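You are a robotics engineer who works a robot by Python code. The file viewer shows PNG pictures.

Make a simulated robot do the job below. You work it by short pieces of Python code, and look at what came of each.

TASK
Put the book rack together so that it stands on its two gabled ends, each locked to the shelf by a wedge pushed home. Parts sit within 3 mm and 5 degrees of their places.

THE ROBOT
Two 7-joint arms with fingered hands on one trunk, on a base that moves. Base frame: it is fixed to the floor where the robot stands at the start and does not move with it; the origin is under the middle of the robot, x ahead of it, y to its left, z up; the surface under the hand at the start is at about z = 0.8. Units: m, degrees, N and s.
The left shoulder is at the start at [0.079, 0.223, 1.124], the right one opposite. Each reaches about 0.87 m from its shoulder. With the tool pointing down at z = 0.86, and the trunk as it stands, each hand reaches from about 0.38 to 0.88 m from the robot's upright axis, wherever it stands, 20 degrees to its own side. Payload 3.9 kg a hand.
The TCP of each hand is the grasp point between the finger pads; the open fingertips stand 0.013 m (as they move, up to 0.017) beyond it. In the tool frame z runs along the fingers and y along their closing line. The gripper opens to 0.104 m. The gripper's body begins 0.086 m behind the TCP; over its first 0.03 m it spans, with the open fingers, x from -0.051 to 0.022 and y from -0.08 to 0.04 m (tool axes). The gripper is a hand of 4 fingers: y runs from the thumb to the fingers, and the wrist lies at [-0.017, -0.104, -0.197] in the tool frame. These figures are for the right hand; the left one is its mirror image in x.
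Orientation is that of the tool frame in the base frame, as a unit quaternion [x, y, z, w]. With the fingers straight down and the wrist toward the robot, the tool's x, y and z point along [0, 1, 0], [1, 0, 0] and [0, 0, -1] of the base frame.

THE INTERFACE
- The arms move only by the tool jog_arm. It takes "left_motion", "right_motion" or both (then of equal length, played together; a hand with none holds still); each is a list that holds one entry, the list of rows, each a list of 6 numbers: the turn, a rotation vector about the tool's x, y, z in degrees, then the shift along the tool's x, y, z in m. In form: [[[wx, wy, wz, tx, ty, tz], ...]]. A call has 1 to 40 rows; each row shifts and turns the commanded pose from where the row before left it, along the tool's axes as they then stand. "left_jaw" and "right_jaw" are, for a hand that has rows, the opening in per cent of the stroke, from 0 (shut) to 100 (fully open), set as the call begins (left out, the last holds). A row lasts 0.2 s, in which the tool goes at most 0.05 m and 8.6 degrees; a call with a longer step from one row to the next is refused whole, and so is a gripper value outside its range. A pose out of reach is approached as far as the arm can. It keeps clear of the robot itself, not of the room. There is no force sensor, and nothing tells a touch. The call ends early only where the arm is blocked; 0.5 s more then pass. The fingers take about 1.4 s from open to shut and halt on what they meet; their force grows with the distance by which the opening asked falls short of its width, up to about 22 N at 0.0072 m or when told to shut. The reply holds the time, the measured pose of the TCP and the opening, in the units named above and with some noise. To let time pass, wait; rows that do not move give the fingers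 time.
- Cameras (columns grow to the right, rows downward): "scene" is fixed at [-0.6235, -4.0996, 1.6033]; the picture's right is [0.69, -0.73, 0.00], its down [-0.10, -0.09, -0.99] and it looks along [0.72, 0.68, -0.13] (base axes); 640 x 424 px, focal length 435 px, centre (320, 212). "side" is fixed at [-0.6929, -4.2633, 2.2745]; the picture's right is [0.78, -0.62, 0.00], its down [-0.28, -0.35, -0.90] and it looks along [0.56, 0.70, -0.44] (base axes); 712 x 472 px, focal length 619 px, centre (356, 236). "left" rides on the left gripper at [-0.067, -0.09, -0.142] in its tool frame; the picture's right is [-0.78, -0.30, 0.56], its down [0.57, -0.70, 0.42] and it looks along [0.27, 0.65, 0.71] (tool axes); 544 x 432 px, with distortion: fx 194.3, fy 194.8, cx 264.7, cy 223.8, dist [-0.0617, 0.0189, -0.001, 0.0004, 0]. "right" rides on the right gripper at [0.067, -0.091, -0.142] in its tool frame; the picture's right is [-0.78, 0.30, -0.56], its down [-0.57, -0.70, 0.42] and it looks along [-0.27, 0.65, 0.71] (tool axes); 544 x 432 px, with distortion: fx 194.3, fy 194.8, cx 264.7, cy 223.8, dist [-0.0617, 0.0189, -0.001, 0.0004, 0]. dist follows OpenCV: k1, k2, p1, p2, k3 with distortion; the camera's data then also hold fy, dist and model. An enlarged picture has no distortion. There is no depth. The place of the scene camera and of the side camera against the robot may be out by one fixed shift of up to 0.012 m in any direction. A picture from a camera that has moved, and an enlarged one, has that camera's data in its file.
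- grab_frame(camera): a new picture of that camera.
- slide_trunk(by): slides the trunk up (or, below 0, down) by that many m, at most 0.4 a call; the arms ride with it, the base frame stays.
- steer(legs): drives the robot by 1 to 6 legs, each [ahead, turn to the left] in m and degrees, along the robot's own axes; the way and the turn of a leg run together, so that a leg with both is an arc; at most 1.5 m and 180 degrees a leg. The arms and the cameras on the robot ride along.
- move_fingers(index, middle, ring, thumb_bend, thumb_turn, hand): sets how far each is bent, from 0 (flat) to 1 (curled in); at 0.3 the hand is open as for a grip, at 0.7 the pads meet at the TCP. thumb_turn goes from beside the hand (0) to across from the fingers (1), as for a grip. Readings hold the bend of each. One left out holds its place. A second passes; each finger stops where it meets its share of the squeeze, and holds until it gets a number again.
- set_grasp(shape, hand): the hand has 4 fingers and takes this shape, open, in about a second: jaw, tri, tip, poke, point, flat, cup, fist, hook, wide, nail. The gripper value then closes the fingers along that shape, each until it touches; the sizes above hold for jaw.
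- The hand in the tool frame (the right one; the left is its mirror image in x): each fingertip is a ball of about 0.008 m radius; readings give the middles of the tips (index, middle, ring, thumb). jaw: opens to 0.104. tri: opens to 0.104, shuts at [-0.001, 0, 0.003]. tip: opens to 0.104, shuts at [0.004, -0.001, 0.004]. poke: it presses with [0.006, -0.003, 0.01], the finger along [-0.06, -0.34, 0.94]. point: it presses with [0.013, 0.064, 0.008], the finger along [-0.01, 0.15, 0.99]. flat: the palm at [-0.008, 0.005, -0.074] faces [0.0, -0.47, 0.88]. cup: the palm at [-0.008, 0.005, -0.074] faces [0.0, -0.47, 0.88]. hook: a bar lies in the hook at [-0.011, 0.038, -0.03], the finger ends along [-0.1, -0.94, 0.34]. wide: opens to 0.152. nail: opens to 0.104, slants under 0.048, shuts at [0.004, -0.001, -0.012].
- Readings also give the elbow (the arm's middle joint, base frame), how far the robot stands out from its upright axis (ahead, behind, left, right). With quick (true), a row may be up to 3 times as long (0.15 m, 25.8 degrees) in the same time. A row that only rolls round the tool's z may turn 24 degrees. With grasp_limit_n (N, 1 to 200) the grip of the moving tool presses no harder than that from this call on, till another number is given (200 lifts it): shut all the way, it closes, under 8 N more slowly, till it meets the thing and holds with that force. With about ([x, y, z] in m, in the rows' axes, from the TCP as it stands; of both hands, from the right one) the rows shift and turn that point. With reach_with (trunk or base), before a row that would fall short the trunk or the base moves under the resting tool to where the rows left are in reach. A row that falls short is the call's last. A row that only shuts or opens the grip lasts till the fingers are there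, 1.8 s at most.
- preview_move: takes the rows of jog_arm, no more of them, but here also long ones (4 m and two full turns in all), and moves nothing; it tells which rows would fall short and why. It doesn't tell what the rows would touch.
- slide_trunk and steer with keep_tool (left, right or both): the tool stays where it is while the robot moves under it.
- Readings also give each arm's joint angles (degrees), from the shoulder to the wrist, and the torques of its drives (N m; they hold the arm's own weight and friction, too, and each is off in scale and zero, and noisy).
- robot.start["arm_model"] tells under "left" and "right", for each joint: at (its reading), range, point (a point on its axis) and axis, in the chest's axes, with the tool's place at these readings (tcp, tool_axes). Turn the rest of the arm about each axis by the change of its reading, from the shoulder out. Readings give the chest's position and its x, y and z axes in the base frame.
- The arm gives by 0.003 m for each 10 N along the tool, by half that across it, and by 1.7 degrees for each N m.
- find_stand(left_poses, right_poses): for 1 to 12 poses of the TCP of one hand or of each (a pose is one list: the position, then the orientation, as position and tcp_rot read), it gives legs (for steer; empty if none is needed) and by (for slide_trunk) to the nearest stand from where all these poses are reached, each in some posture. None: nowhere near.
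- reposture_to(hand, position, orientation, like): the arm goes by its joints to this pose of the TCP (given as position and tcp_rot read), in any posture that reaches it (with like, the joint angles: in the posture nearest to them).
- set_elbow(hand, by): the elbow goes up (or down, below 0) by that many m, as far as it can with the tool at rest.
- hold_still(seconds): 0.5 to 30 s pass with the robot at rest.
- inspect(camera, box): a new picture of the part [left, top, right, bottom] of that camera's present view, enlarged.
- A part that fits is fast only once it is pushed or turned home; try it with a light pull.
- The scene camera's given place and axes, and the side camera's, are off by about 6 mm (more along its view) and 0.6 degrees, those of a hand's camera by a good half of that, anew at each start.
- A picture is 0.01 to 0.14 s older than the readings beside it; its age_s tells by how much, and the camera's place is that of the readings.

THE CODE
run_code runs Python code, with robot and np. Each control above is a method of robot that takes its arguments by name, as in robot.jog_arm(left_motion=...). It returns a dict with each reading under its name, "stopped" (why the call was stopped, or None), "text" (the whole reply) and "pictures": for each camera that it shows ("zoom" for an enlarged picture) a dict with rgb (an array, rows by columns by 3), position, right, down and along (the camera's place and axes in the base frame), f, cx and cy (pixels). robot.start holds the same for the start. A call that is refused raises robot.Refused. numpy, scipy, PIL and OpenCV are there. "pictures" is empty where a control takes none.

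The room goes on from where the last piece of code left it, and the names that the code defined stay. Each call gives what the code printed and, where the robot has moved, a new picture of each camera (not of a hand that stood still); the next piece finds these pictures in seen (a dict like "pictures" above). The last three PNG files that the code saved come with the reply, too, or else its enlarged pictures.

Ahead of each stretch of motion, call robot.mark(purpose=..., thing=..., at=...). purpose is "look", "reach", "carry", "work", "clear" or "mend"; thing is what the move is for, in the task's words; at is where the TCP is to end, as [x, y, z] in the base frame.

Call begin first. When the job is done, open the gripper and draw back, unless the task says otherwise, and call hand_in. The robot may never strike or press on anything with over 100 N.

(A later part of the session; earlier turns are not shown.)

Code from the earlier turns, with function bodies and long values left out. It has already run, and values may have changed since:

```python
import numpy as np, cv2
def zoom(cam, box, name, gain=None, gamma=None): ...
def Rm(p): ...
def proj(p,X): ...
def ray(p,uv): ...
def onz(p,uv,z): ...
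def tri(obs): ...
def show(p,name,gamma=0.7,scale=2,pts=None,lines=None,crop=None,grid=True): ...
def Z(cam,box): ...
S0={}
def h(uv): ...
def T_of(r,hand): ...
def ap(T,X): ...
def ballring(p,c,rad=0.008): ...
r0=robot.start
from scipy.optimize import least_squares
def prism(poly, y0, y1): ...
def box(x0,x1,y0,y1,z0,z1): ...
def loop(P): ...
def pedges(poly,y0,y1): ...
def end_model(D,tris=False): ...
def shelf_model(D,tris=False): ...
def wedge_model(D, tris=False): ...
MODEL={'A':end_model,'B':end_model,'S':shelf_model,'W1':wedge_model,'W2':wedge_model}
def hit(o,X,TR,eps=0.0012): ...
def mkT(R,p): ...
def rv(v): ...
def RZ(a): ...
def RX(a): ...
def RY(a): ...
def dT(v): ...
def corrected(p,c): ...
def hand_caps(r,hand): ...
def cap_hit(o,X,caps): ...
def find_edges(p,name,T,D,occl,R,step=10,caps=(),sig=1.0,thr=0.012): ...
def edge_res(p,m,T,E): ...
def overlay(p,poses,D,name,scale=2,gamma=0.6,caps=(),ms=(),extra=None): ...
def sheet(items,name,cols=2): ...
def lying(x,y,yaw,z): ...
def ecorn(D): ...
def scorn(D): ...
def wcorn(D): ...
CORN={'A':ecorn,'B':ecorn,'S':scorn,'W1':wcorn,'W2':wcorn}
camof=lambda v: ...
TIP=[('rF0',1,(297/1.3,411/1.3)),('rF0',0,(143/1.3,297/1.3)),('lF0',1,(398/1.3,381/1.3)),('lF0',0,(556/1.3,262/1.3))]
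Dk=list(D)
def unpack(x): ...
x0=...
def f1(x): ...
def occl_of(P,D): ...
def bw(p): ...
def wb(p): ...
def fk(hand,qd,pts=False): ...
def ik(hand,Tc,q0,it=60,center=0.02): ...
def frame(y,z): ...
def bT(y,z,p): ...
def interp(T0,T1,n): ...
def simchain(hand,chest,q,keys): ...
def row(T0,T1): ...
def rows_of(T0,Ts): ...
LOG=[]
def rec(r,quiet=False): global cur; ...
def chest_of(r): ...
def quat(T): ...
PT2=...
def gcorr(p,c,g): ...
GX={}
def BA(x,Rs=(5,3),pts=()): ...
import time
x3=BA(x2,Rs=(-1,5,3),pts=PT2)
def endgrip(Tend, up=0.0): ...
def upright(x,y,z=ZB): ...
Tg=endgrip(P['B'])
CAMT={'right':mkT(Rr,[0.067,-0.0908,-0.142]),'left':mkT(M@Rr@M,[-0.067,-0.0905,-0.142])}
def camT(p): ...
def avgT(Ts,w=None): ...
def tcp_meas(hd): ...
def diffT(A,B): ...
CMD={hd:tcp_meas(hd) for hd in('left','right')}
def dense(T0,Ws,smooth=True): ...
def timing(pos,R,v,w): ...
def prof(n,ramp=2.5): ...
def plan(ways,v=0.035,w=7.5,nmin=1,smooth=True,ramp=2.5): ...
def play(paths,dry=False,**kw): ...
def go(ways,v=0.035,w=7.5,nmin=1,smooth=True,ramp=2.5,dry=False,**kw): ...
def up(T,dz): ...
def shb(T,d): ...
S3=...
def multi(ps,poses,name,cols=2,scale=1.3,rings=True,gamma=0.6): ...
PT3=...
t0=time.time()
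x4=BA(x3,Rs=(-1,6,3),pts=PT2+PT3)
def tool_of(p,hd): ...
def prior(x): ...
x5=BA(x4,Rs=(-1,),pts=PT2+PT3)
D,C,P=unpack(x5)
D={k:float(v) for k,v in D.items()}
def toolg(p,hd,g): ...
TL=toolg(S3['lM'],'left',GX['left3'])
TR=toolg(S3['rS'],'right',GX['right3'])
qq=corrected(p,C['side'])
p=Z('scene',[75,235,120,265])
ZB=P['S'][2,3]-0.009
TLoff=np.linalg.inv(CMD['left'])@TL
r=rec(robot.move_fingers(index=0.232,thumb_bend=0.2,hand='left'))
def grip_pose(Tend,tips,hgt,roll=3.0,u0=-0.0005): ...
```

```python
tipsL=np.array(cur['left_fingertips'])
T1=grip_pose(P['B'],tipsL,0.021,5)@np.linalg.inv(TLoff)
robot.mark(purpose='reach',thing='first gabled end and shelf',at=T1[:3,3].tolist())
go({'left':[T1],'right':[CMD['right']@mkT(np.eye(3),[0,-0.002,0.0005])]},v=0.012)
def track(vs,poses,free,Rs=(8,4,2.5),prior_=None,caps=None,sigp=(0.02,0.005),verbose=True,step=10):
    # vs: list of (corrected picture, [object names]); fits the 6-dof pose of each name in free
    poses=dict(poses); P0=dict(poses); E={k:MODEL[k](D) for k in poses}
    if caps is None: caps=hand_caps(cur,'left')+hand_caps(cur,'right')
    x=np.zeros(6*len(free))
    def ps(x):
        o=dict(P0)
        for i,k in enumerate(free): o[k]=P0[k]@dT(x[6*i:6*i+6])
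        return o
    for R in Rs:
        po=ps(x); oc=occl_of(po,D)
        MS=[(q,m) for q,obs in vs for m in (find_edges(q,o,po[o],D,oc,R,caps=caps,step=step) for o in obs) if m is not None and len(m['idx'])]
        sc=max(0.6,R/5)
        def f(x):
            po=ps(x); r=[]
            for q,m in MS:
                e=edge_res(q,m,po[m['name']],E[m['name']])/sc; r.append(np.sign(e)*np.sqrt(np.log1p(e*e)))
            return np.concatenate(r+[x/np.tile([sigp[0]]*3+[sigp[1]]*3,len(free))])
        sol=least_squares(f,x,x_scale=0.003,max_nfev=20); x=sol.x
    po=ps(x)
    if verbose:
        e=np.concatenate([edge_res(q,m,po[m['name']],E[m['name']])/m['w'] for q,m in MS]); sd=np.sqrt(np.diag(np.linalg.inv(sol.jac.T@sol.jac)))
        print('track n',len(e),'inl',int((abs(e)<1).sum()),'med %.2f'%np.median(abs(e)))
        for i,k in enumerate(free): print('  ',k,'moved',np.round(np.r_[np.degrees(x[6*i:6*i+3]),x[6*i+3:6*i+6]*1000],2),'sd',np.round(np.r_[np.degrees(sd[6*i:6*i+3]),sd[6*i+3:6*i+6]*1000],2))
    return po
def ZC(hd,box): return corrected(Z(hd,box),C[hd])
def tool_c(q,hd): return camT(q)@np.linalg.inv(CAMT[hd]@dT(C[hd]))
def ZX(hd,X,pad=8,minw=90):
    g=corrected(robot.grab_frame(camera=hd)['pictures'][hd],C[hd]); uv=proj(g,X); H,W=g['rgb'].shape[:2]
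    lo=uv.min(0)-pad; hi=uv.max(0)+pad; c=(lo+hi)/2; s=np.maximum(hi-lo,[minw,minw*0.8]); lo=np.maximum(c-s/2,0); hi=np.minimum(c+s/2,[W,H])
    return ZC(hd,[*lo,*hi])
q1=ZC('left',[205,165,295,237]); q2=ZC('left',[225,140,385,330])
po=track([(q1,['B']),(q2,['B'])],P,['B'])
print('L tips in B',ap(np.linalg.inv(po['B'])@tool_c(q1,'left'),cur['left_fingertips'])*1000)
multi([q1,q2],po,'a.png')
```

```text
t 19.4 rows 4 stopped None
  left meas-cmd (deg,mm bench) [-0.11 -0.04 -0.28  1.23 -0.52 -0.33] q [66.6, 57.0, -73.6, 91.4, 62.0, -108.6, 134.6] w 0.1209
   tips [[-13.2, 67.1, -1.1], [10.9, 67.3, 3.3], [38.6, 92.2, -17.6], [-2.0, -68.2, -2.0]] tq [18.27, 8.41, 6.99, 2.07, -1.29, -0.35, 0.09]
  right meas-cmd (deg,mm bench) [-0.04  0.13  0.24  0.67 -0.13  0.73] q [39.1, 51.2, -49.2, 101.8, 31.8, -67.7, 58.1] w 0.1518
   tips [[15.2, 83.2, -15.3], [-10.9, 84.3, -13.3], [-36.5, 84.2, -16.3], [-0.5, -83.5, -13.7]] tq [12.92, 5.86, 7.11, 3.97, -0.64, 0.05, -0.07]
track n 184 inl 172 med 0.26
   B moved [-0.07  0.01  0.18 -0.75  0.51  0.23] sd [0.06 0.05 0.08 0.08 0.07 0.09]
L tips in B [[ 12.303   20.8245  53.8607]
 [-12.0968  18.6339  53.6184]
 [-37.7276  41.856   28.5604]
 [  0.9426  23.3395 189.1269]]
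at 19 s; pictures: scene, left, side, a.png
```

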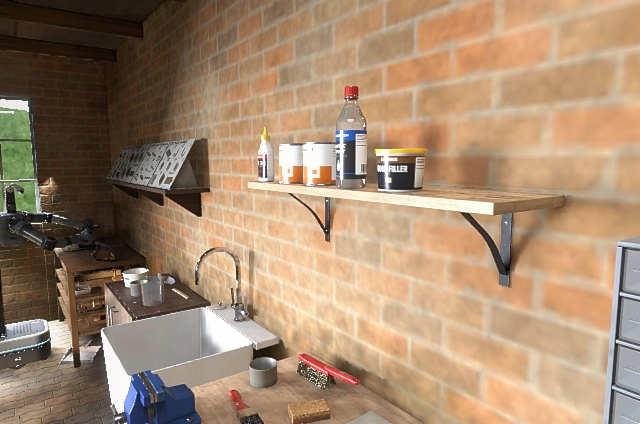

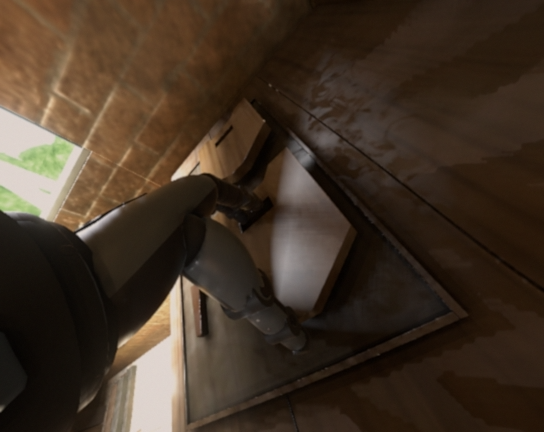

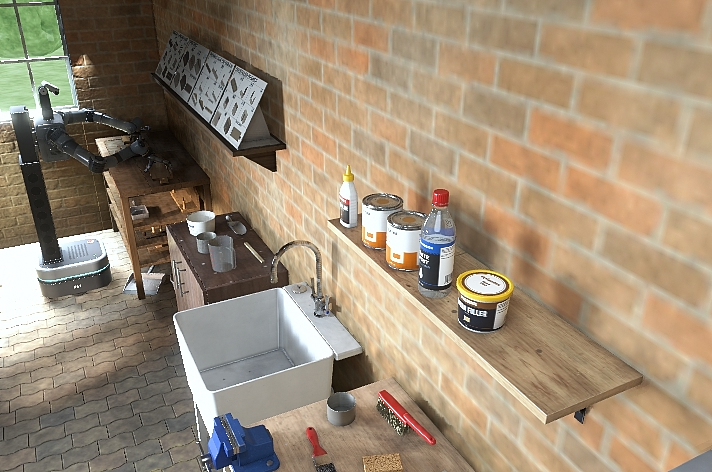

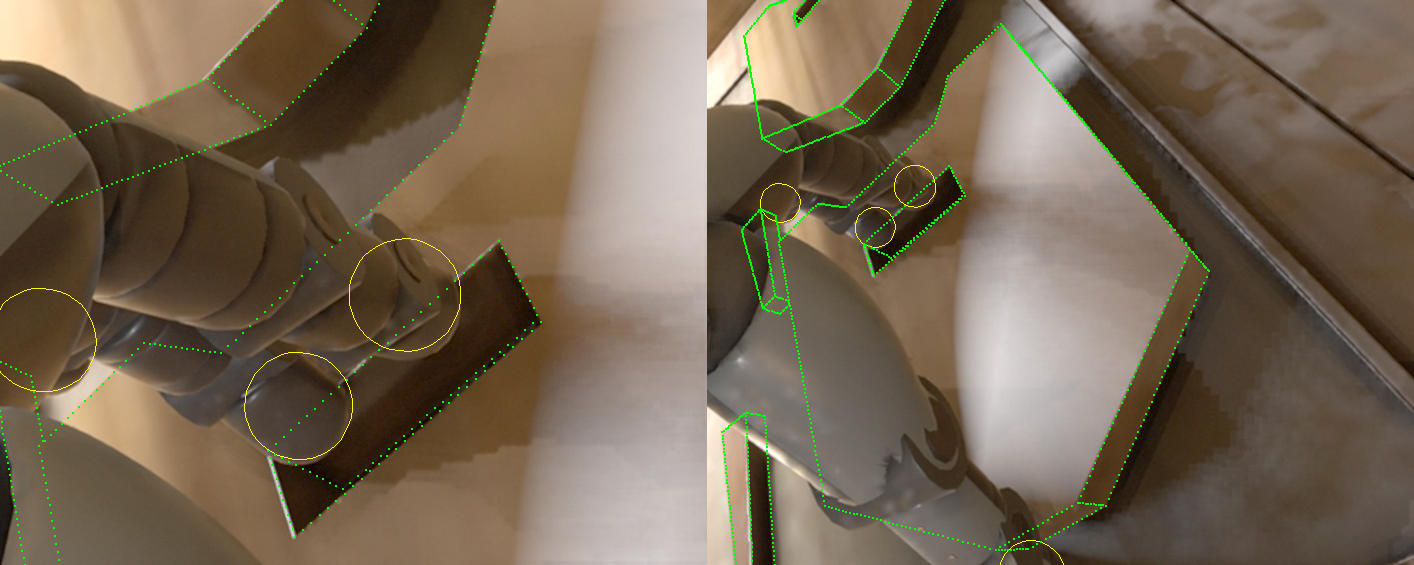

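```python
T2=up(CMD['left'],-0.017)
robot.mark(purpose='reach',thing='first gabled end',at=T2[:3,3].tolist())
go({'left':[T2]},v=0.005)
q1=ZC('left',[205,165,295,237]); q2=ZC('left',[225,135,385,330])
po=track([(q1,['B']),(q2,['B'])],P,['B'])
print('L tips in B',ap(np.linalg.inv(po['B'])@tool_c(q1,'left'),cur['left_fingertips'])*1000)
multi([q1,q2],po,'a.png')
```

```text
t 21.1 rows 6 stopped None
  left meas-cmd (deg,mm bench) [ 0.05 -0.26 -0.27  0.88 -0.28  1.66] q [65.4, 56.0, -74.2, 90.6, 60.8, -107.4, 135.2] w 0.1231
   tips [[-13.6, 69.1, -2.0], [10.2, 70.4, 3.2], [38.6, 92.2, -17.6], [-2.0, -68.2, -2.0]] tq [16.13, 8.99, 5.75, 1.75, -0.94, -0.53, 0.08]
track n 103 inl 92 med 0.22
   B moved [ 1.4  -0.64 -0.48  0.64  3.56 -1.96] sd [0.12 0.06 0.17 0.09 0.12 0.13]
L tips in B [[ 12.0083   5.4634  52.357 ]
 [-12.1268   2.0542  51.3342]
 [-39.0348  24.3581  29.1321]
 [  1.499   10.042  189.6685]]
at 21 s; pictures: scene, left, side, a.png
```

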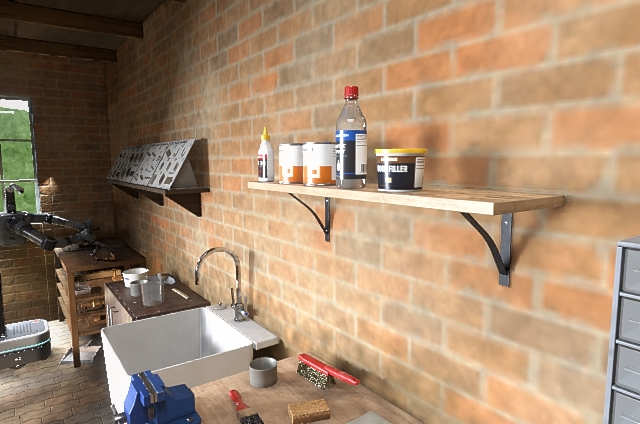

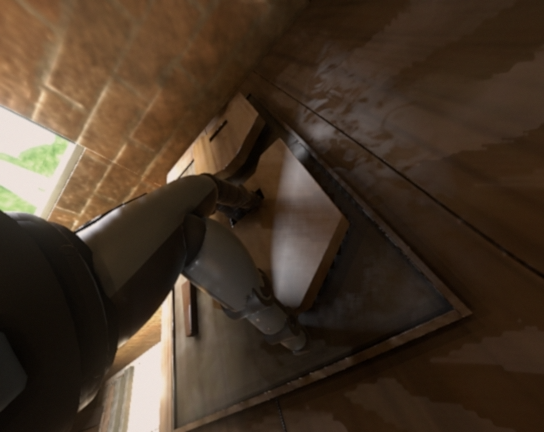

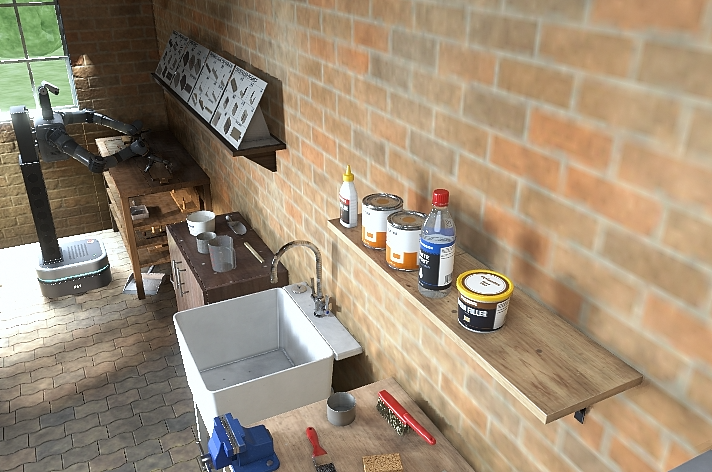

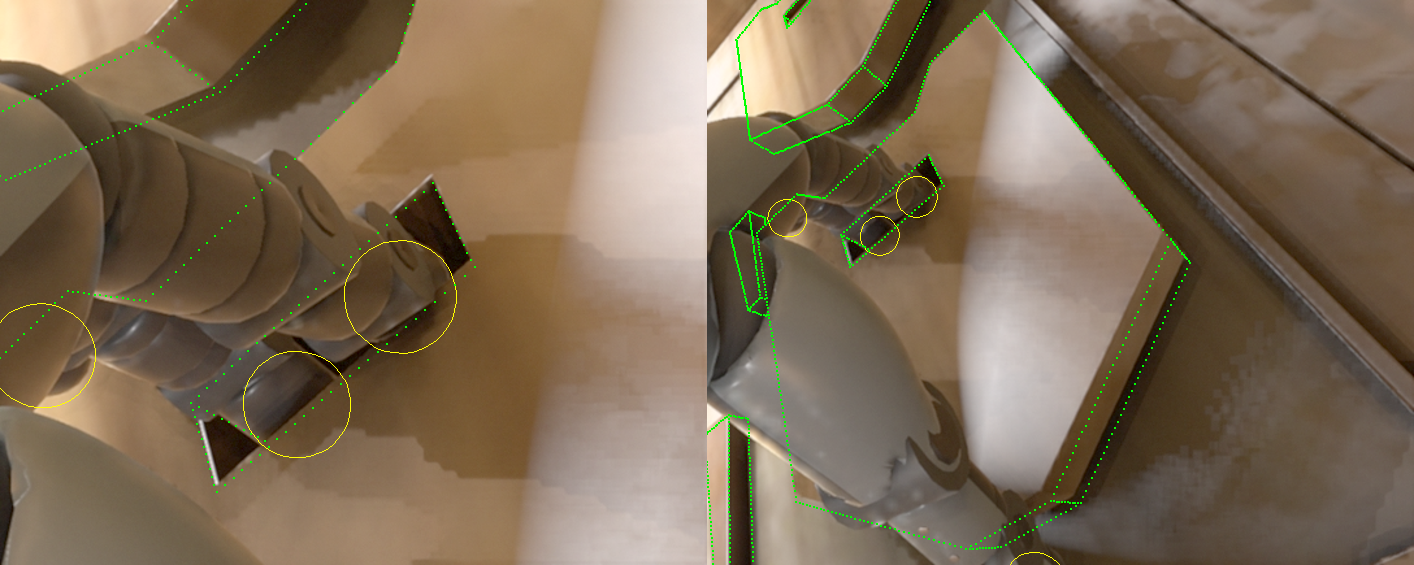

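```python
def ptfit(name,T0,pts,sigp=(0.2,0.05)):
    cc=CORN[name](D)
    def f(x): return np.concatenate([proj(q,ap(T0@dT(x),cc[k] if isinstance(k,str) else k))[0]-uv for q,k,uv in pts]+[x/np.r_[[sigp[0]]*3,[sigp[1]]*3]])
    s=least_squares(f,np.zeros(6),x_scale=0.01); print('ptfit',np.round(np.r_[np.degrees(s.x[:3]),s.x[3:]*1000],2),'rms %.2f'%np.sqrt(np.mean(s.fun[:-6]**2))); return T0@dT(s.x)
k13=lambda a,b:(a/1.3,b/1.3)
Tb=ptfit('B',P['B'],[(q2,'sh_f',k13(453,229)),(q2,'foot_fo',k13(276,13)),(q2,'foot_fi',k13(222,62)),(q2,'top_f',k13(333,497)),(q1,'m_ff',k13(432,175)),(q1,'m_ft',k13(471,259)),(q1,'m_nt',k13(216,486)),(q1,'foot_fi',k13(416,-5))][:7])
po=dict(P); po['B']=Tb
po=track([(q1,['B']),(q2,['B'])],po,['B'],Rs=(4,2.5))
print(np.round(row(P['B'],po['B']),4))
print('L tips in B',ap(np.linalg.inv(po['B'])@tool_c(q1,'left'),cur['left_fingertips'])*1000)
multi([q1,q2],po,'a.png')
p=Z('side',[112,118,152,148]); qq=corrected(p,C['side']); show(qq,'b.png',gamma=0.6)
p=Z('scene',[62,222,102,249]); show(p,'c.png',gamma=0.5)
```

```text
ptfit [-0.75 -0.72  0.73  1.04  1.51 -3.01] rms 1.32
track n 116 inl 115 med 0.28
   B moved [ 0.45  0.17 -0.54 -0.55 -0.21 -0.97] sd [0.09 0.06 0.15 0.09 0.1  0.13]
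[-0.3043 -0.541   0.188   0.0005  0.0013 -0.004 ]
L tips in B [[ 12.1205   6.0292  54.5488]
 [-12.0508   2.9355  53.388 ]
 [-38.6543  26.2025  31.8161]
 [  1.4058   6.6564 191.9193]]
at 21 s; pictures: a.png, b.png, c.png
```

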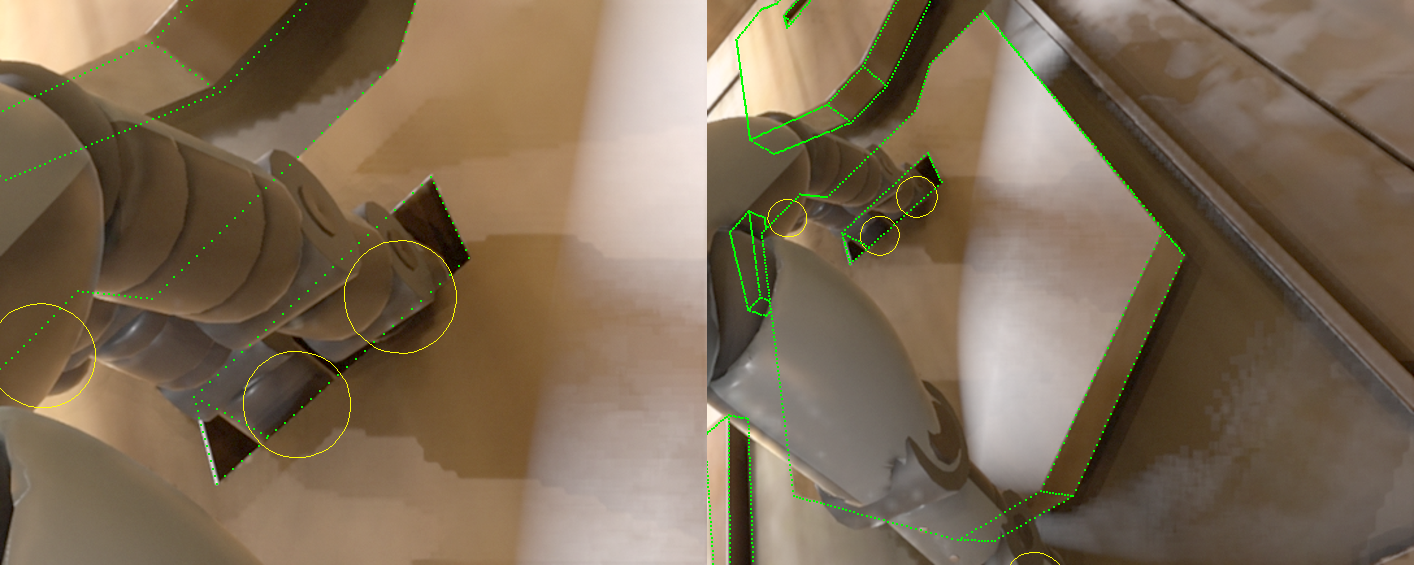

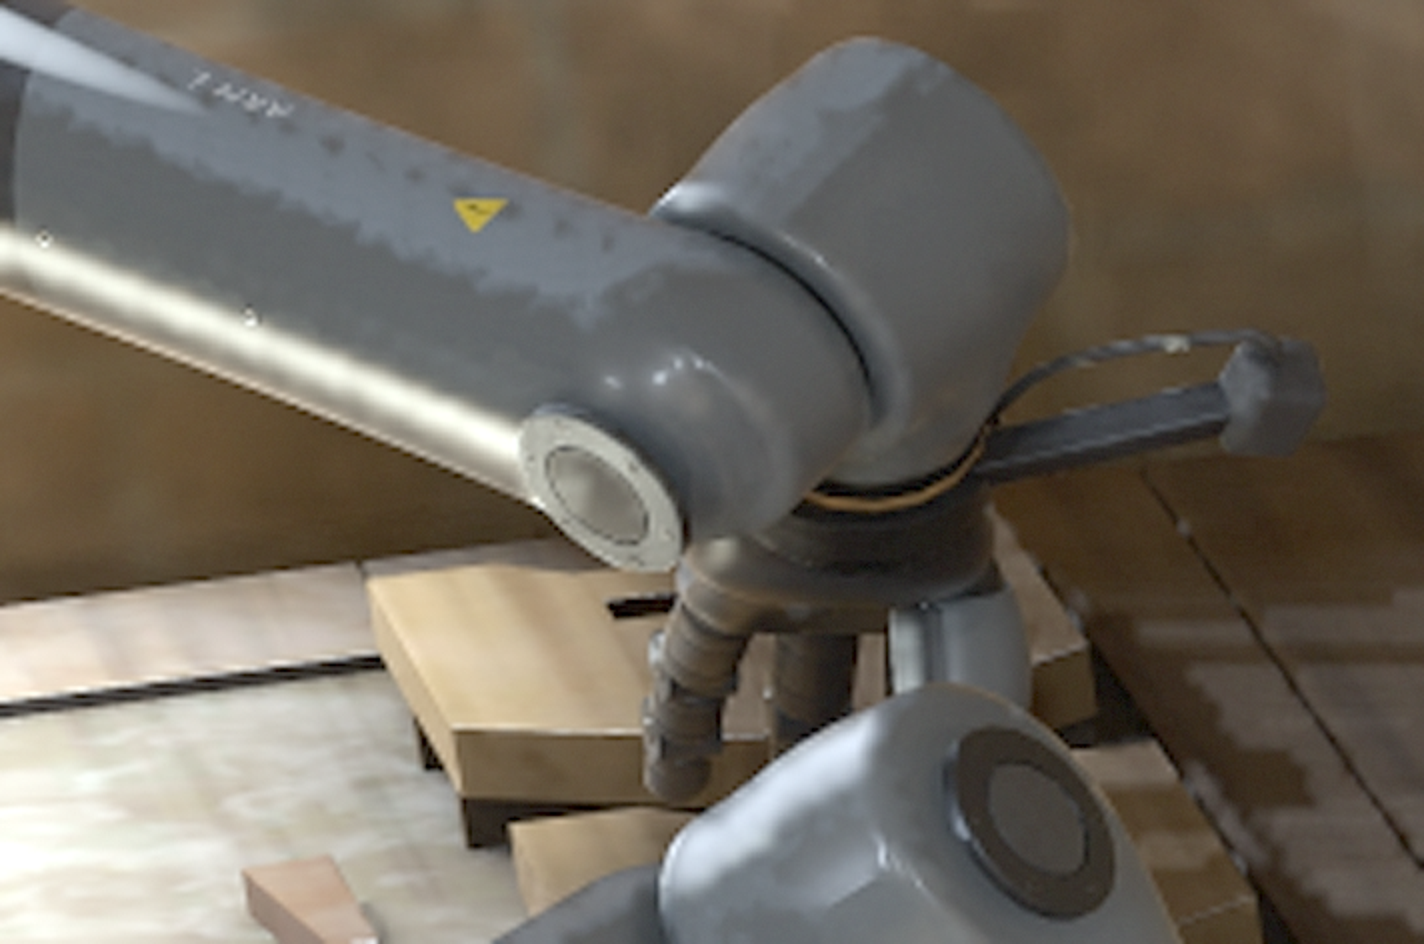

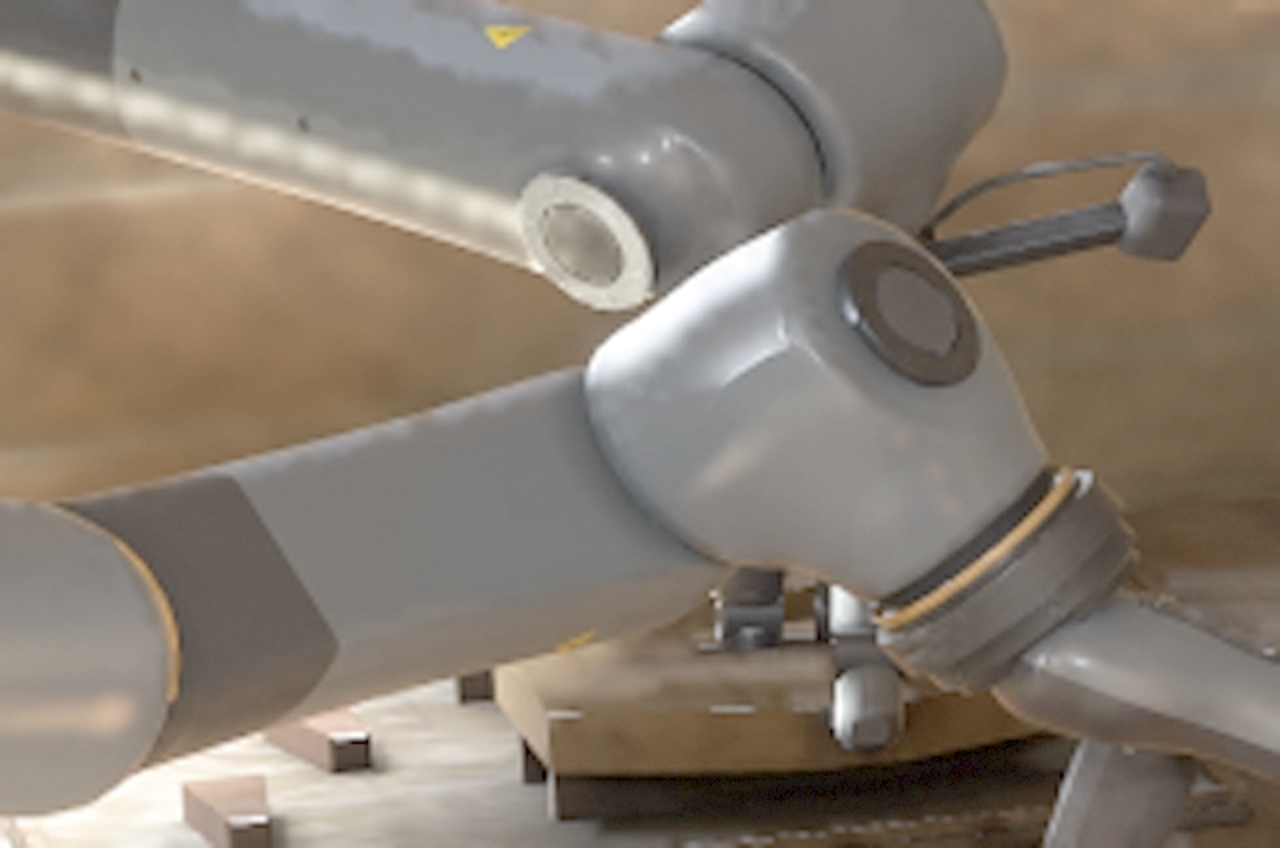

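```python
robot.mark(purpose='reach',thing='first gabled end',at=CMD['left'][:3,3].tolist())
r=rec(robot.move_fingers(index=0.275,middle=0.285,hand='left'),True); print(r['left_fingertips'],r['left_bend'],r['left_joint torques'])
r=rec(robot.move_fingers(index=0.45,middle=0.45,thumb_bend=0.45,hand='left'),True); print(r['left_fingertips'],r['left_bend'],r['left_joint torques'])
robot.mark(purpose='reach',thing='shelf',at=CMD['right'][:3,3].tolist())
r=rec(robot.move_fingers(thumb_bend=0.5,hand='right')); print(r['right_fingertips'],r['left_fingertips'])
for hd in CMD: print(hd,diffT(CMD[hd],tcp_meas(hd)))
q1=ZC('left',[205,165,295,237]); q2=ZC('left',[225,135,385,330]); q3=ZC('right',[0,75,200,235]); q4=ZC('right',[190,290,410,410])
po['B']=po['B']@mkT(np.eye(3),[0,0,0.007])
multi([q1,q2,q3,q4],po,'a.png')
p=Z('scene',[70,230,120,263]); show(p,'c.png',gamma=0.5)
```

```text
[[-0.013, 0.0632, 0.0013], [0.0112, 0.0622, 0.004], [0.0386, 0.0922, -0.0176], [-0.002, -0.0682, -0.002]] [0.27, 0.29, 0.05, 0.18, 0.96] [17.47, 5.88, 5.94, 2.7, -0.65, 0.08, 0.0]
[[-0.0132, 0.0652, 0.0001], [0.0109, 0.0616, 0.0033], [0.0386, 0.0922, -0.0176], [-0.0037, -0.0611, 0.0003]] [0.26, 0.29, 0.05, 0.08, 0.95] [18.08, 7.74, 6.23, 1.55, -1.25, -0.5, 0.12]
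t 24.5 stopped None
  left [0.7603, 0.1942, 0.8355] [0.096, 0.994, 0.002, -0.043] w 0.1116 [0.26, 0.29, 0.05, 0.04, 0.95] [65.3, 56.0, -74.2, 90.6, 60.8, -107.4, 135.1]
  right [0.7028, -0.3122, 0.8097] [0.784, 0.62, -0.003, -0.002] w 0.138 [0.14, 0.16, 0.12, 0.18, 0.96] [39.0, 51.3, -49.1, 102.1, 32.1, -68.1, 58.1]
[[0.0154, 0.0828, -0.0149], [-0.0109, 0.0843, -0.0133], [-0.0365, 0.0842, -0.0163], [0.0022, -0.0686, -0.0029]] [[-0.0132, 0.0652, 0.0001], [0.0109, 0.0616, 0.0033], [0.0386, 0.0922, -0.0176], [-0.0037, -0.0611, 0.0003]]
left [-0.0427 -0.2499 -0.281  -0.3058  0.496   1.9742]
right [-0.1122  0.3603  0.1555 -2.013  -1.4794  1.1549]
at 25 s; pictures: scene, right, left, side, a.png, c.png
```

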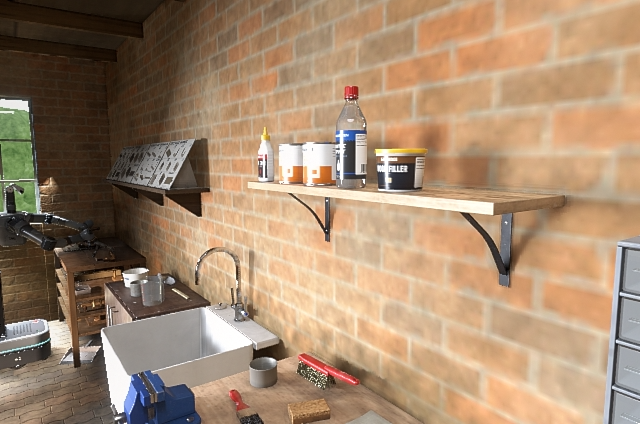

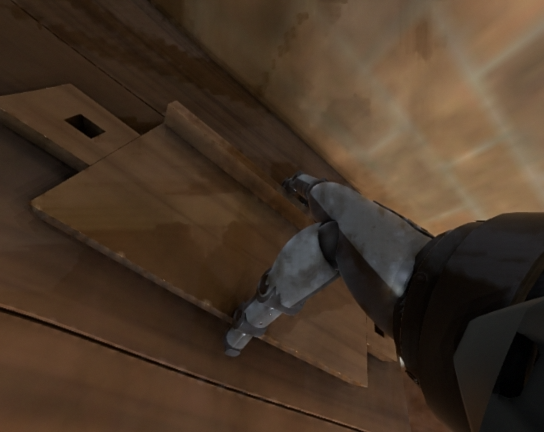

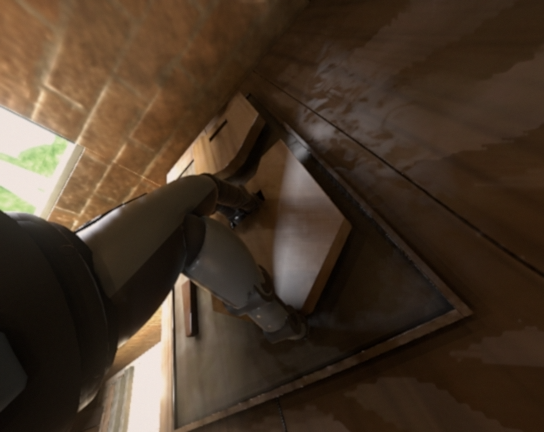

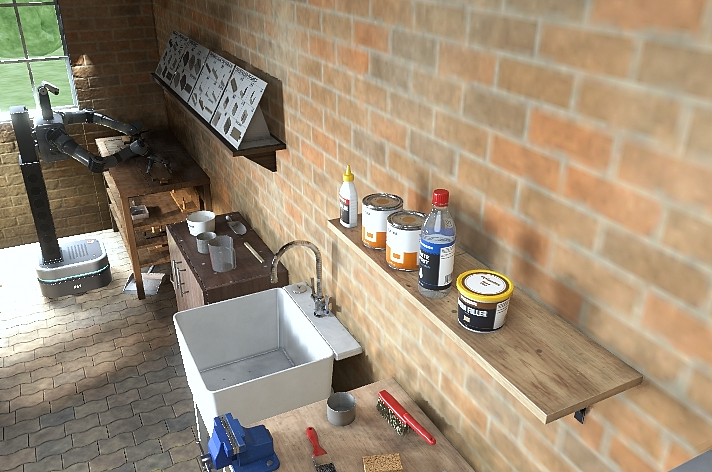

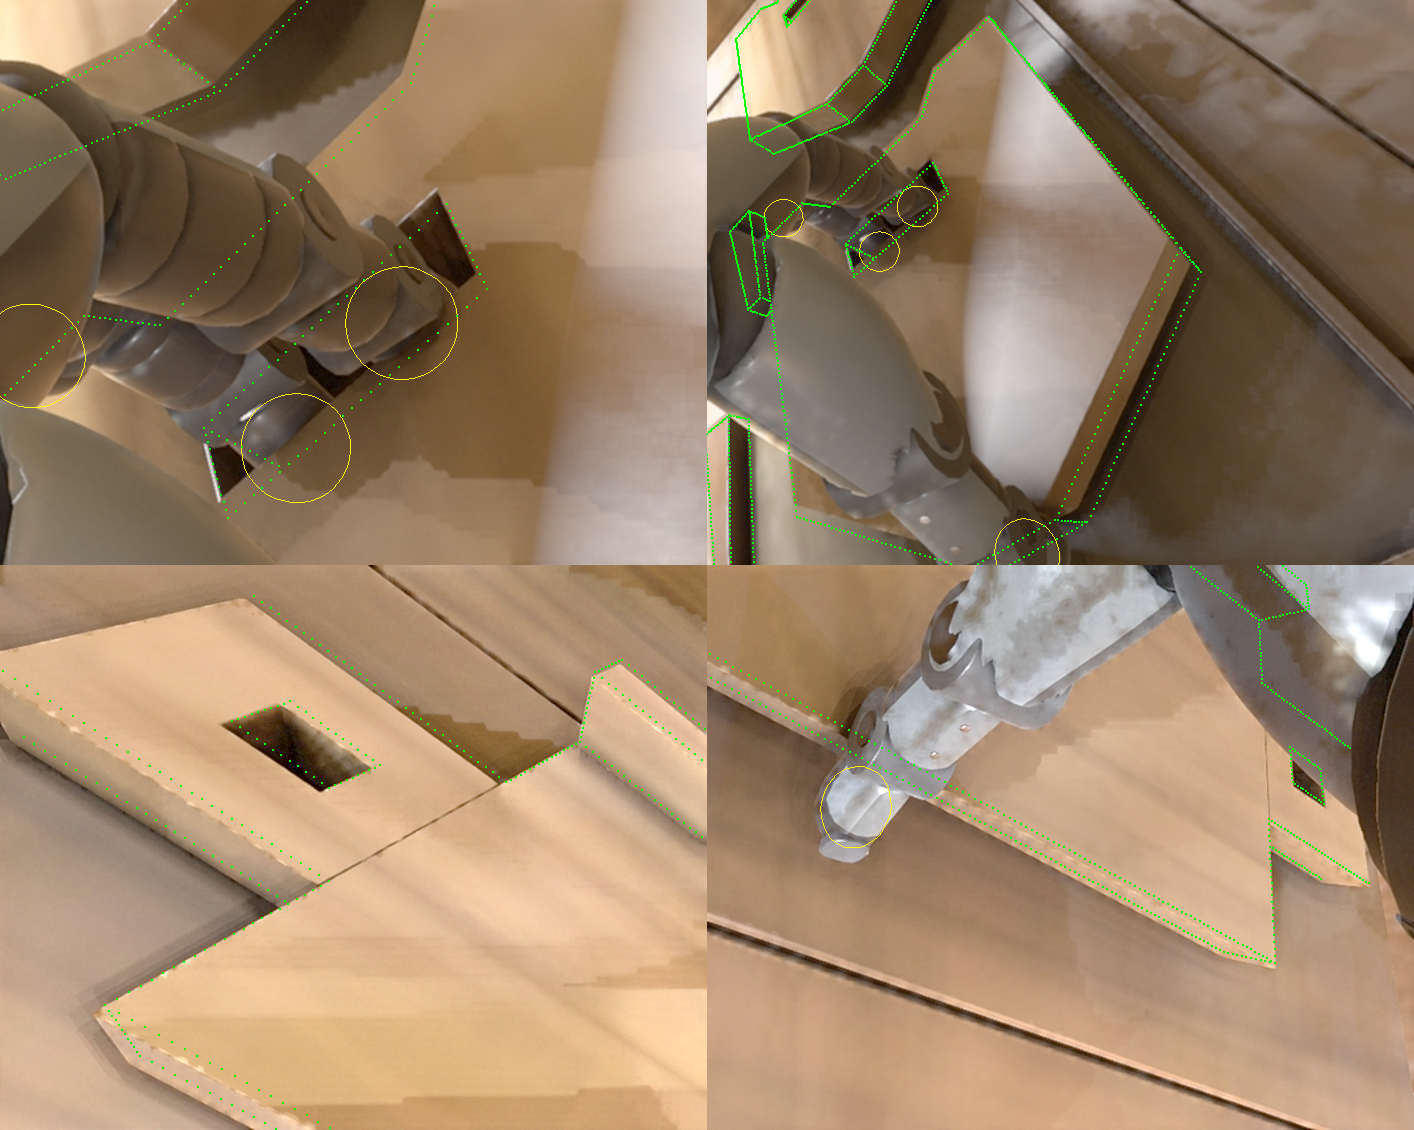

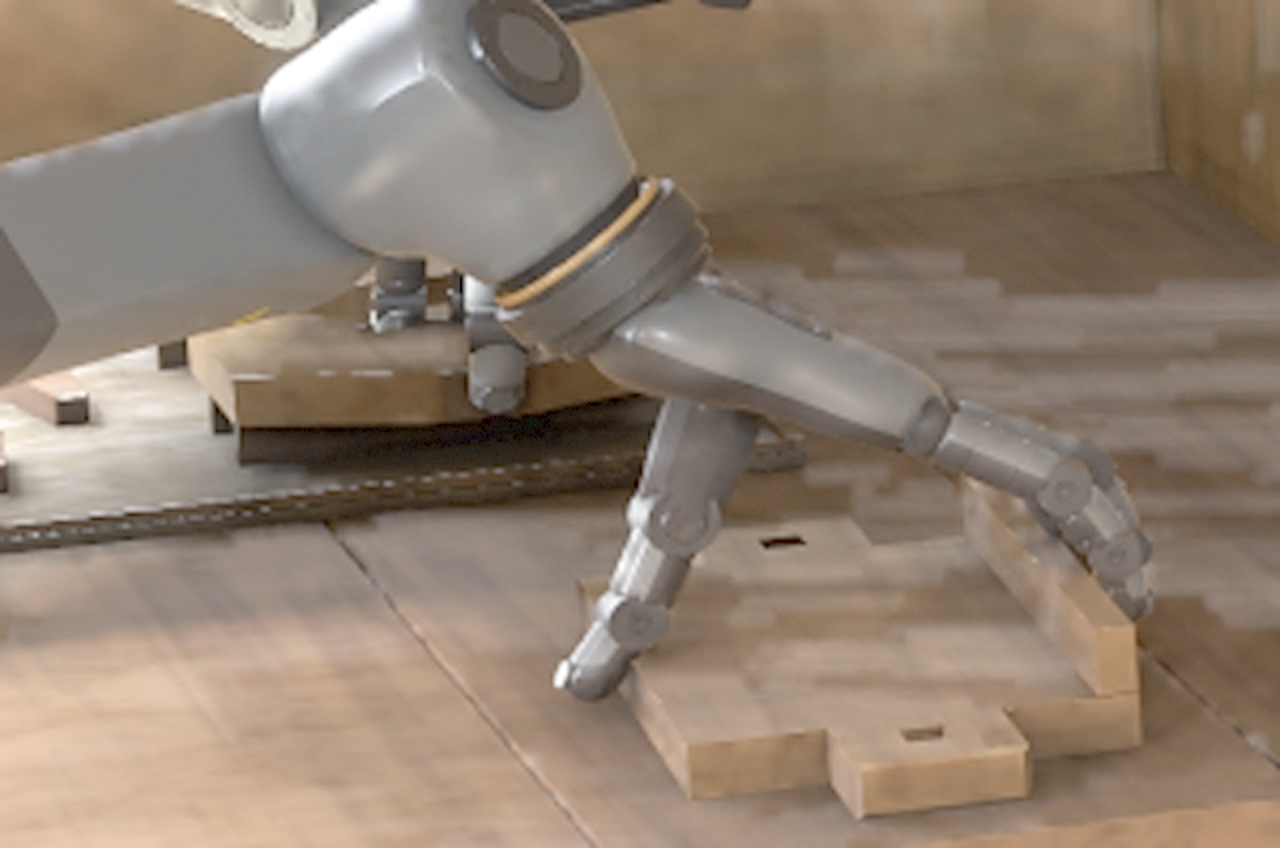

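```python
po=track([(q3,['S']),(q4,['S'])],po,['S'],Rs=(10,5,2.5))
print('R tips in S',ap(np.linalg.inv(po['S'])@tool_c(q3,'right'),cur['right_fingertips'])*1000)
Tb=ptfit('B',P['B'],[(q2,'sh_f',k13(463,238)),(q2,'foot_fo',k13(281,15)),(q2,'foot_fi',k13(226,66)),(q1,'m_ff',k13(437,187)),(q1,'m_ft',k13(476,272)),(q1,'m_nt',k13(220,502)),(q2,'top_f',k13(340,507))])
po['B']=Tb; po=track([(q1,['B']),(q2,['B'])],po,['B'],Rs=(4,2.5))
print('L tips in B',ap(np.linalg.inv(po['B'])@tool_c(q1,'left'),cur['left_fingertips'])*1000)
print(cur['right_joint torques'])
def fkT(hd,r=None):
    r=r or cur; return mkT(RZ(-10.95),[0.1105,-0.0003,r['chest position'][2]*0+1.1218])@fk(hd,r[hd+'_joint angles'])
for L in LOG[-9:]: print(L['clock'],np.round(diffT(CMD['right'],fkT('right',L)),2),L['right_joint torques'])
p=Z('side',[130,140,180,175]); qq=corrected(p,C['side']); multi([qq],{'S':P['S']},'a.png',cols=1,scale=2)
q5=ZC('right',[200,300,290,372]); q6=ZC('right',[255,150,345,222]); multi([q5,q6],None,'b.png',rings=False,gamma=0.5)
```

```text
track n 158 inl 116 med 0.25
   S moved [-0.07 -0.11  0.08 -1.68  0.24  0.09] sd [0.04 0.09 0.02 0.04 0.09 0.06]
R tips in S [[ 75.9212  15.8088  18.0837]
 [ 77.4237 -10.492   16.4986]
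 [ 77.3604 -36.089   19.5246]
 [-75.5571   2.5143   7.2319]]
ptfit [-0.71 -0.6   0.4   0.53  1.64 -0.14] rms 0.76
track n 118 inl 115 med 0.26
   B moved [-0.23 -0.   -0.16 -0.44 -0.72 -0.58] sd [0.09 0.06 0.14 0.1  0.1  0.16]
L tips in B [[ 11.5643   3.571   54.9297]
 [-12.7006   2.4797  58.6754]
 [-38.6325  26.1385  28.5381]
 [  2.912    2.6371 181.2873]]
[14.05, 6.69, 7.07, 3.2, -1.02, 0.42, -0.07]
12.1 [  0.26  -0.1    0.24   8.26   3.62 116.45] [14.98, 7.26, 8.95, 3.58, -1.28, 0.54, 0.12]
13.4 [  0.21  -0.24   0.16   8.31   3.15 117.13] [16.0, 6.65, 9.51, 2.49, -1.28, 0.35, 0.02]
17.1 [-0.12  0.14  0.12  2.68 -1.38  1.83] [13.65, 5.79, 8.18, 3.67, -1.05, 0.29, 0.07]
18.2 [-0.2   0.13  0.06  2.81 -2.4   1.97] [13.07, 6.86, 8.0, 3.74, -0.93, 0.22, -0.04]
19.4 [-0.12  0.09  0.15  0.79 -1.87  1.37] [12.92, 5.86, 7.11, 3.97, -0.64, 0.05, -0.07]
21.1 [-0.09  0.06  0.24  0.54 -1.16  1.7 ] [12.18, 7.12, 7.64, 3.78, -0.7, -0.04, 0.09]
22.5 [-0.22 -0.08  0.05  0.23 -3.7   0.98] [12.92, 6.49, 6.84, 3.44, -0.59, -0.15, 0.05]
23.5 [-0.22 -0.18  0.    0.7  -2.83  1.91] [12.66, 5.87, 6.46, 3.22, -0.57, -0.25, -0.08]
24.5 [-0.11  0.46  0.07 -1.32 -1.92  1.18] [14.05, 6.69, 7.07, 3.2, -1.02, 0.42, -0.07]
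at 25 s; pictures: a.png, b.png
```

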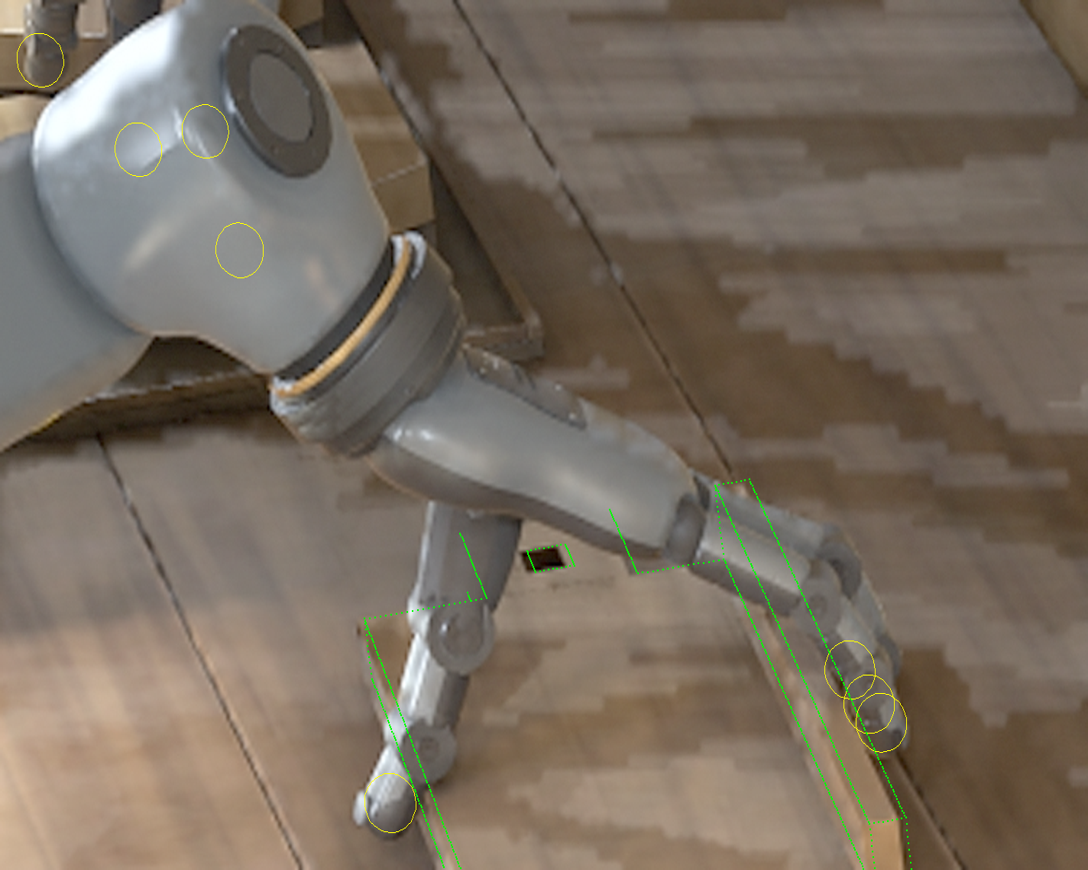

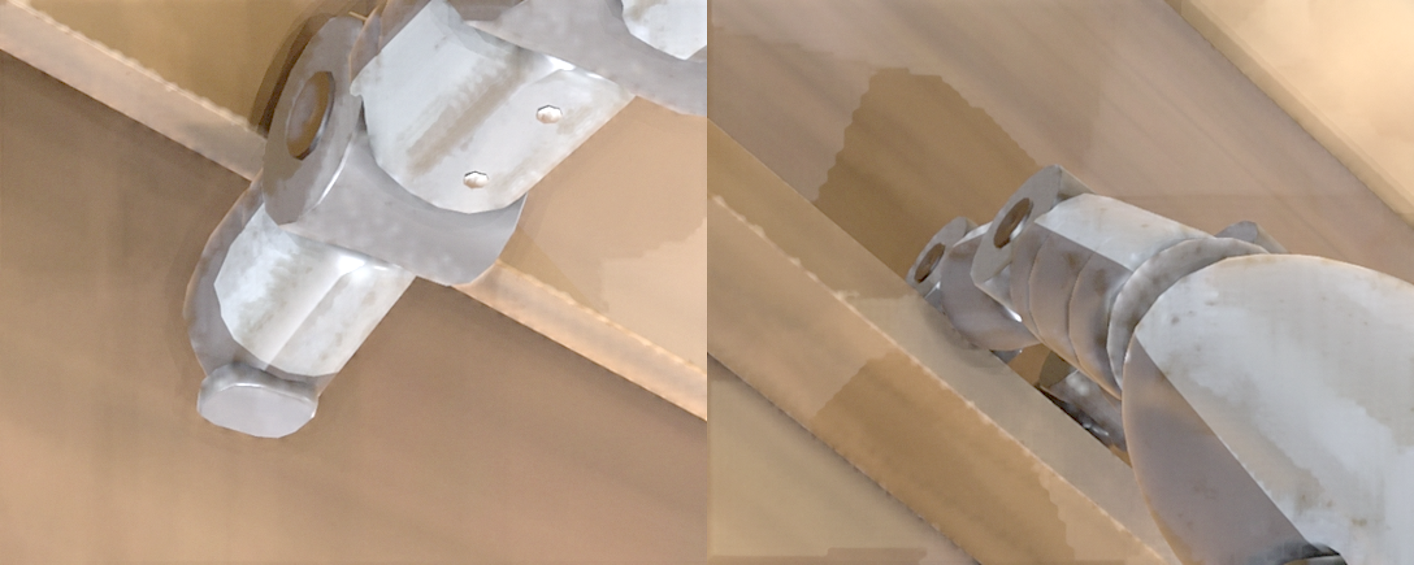

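```python
G={'B':np.linalg.inv(tool_c(q1,'left'))@po['B'],'S':np.linalg.inv(tool_c(q3,'right'))@po['S']}
robot.mark(purpose='carry',thing='first gabled end and shelf',at=up(CMD['left'],0.02)[:3,3].tolist())
go({'left':[up(CMD['left'],0.025)],'right':[up(CMD['right'],0.015)]},v=0.006)
q1=ZC('left',[205,165,295,237]); q2=ZC('left',[225,135,385,330]); q3=ZC('right',[0,75,200,235]); q4=ZC('right',[190,290,410,410])
po=dict(P); po['B']=tool_c(q1,'left')@G['B']; po['S']=tool_c(q3,'right')@G['S']
multi([q1,q2,q3,q4],po,'a.png')
p=Z('scene',[70,230,120,263]); show(p,'c.png',gamma=0.5)
```

```text
t 26.4 rows 7 stopped None
  left meas-cmd (deg,mm bench) [-0.3  -0.2  -0.16  0.62  0.53 -0.69] q [69.6, 58.4, -76.3, 92.5, 64.8, -107.8, 135.3] w 0.1108
   tips [[-13.2, 65.2, 0.1], [11.2, 62.3, 4.2], [38.6, 92.2, -17.6], [-3.7, -61.1, 0.3]] tq [18.69, 7.96, 7.24, 1.44, -1.62, -0.59, 0.08]
  right meas-cmd (deg,mm bench) [-0.09  0.44  0.22  0.84 -0.52  2.41] q [40.2, 52.0, -47.9, 103.3, 33.8, -70.1, 57.5] w 0.123
   tips [[14.8, 77.3, -11.8], [-10.9, 84.3, -13.3], [-36.5, 84.2, -16.3], [1.3, -58.4, 1.7]] tq [13.59, 6.34, 7.1, 2.89, -0.98, 0.24, 0.02]
at 26 s; pictures: scene, right, left, side, a.png, c.png
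```

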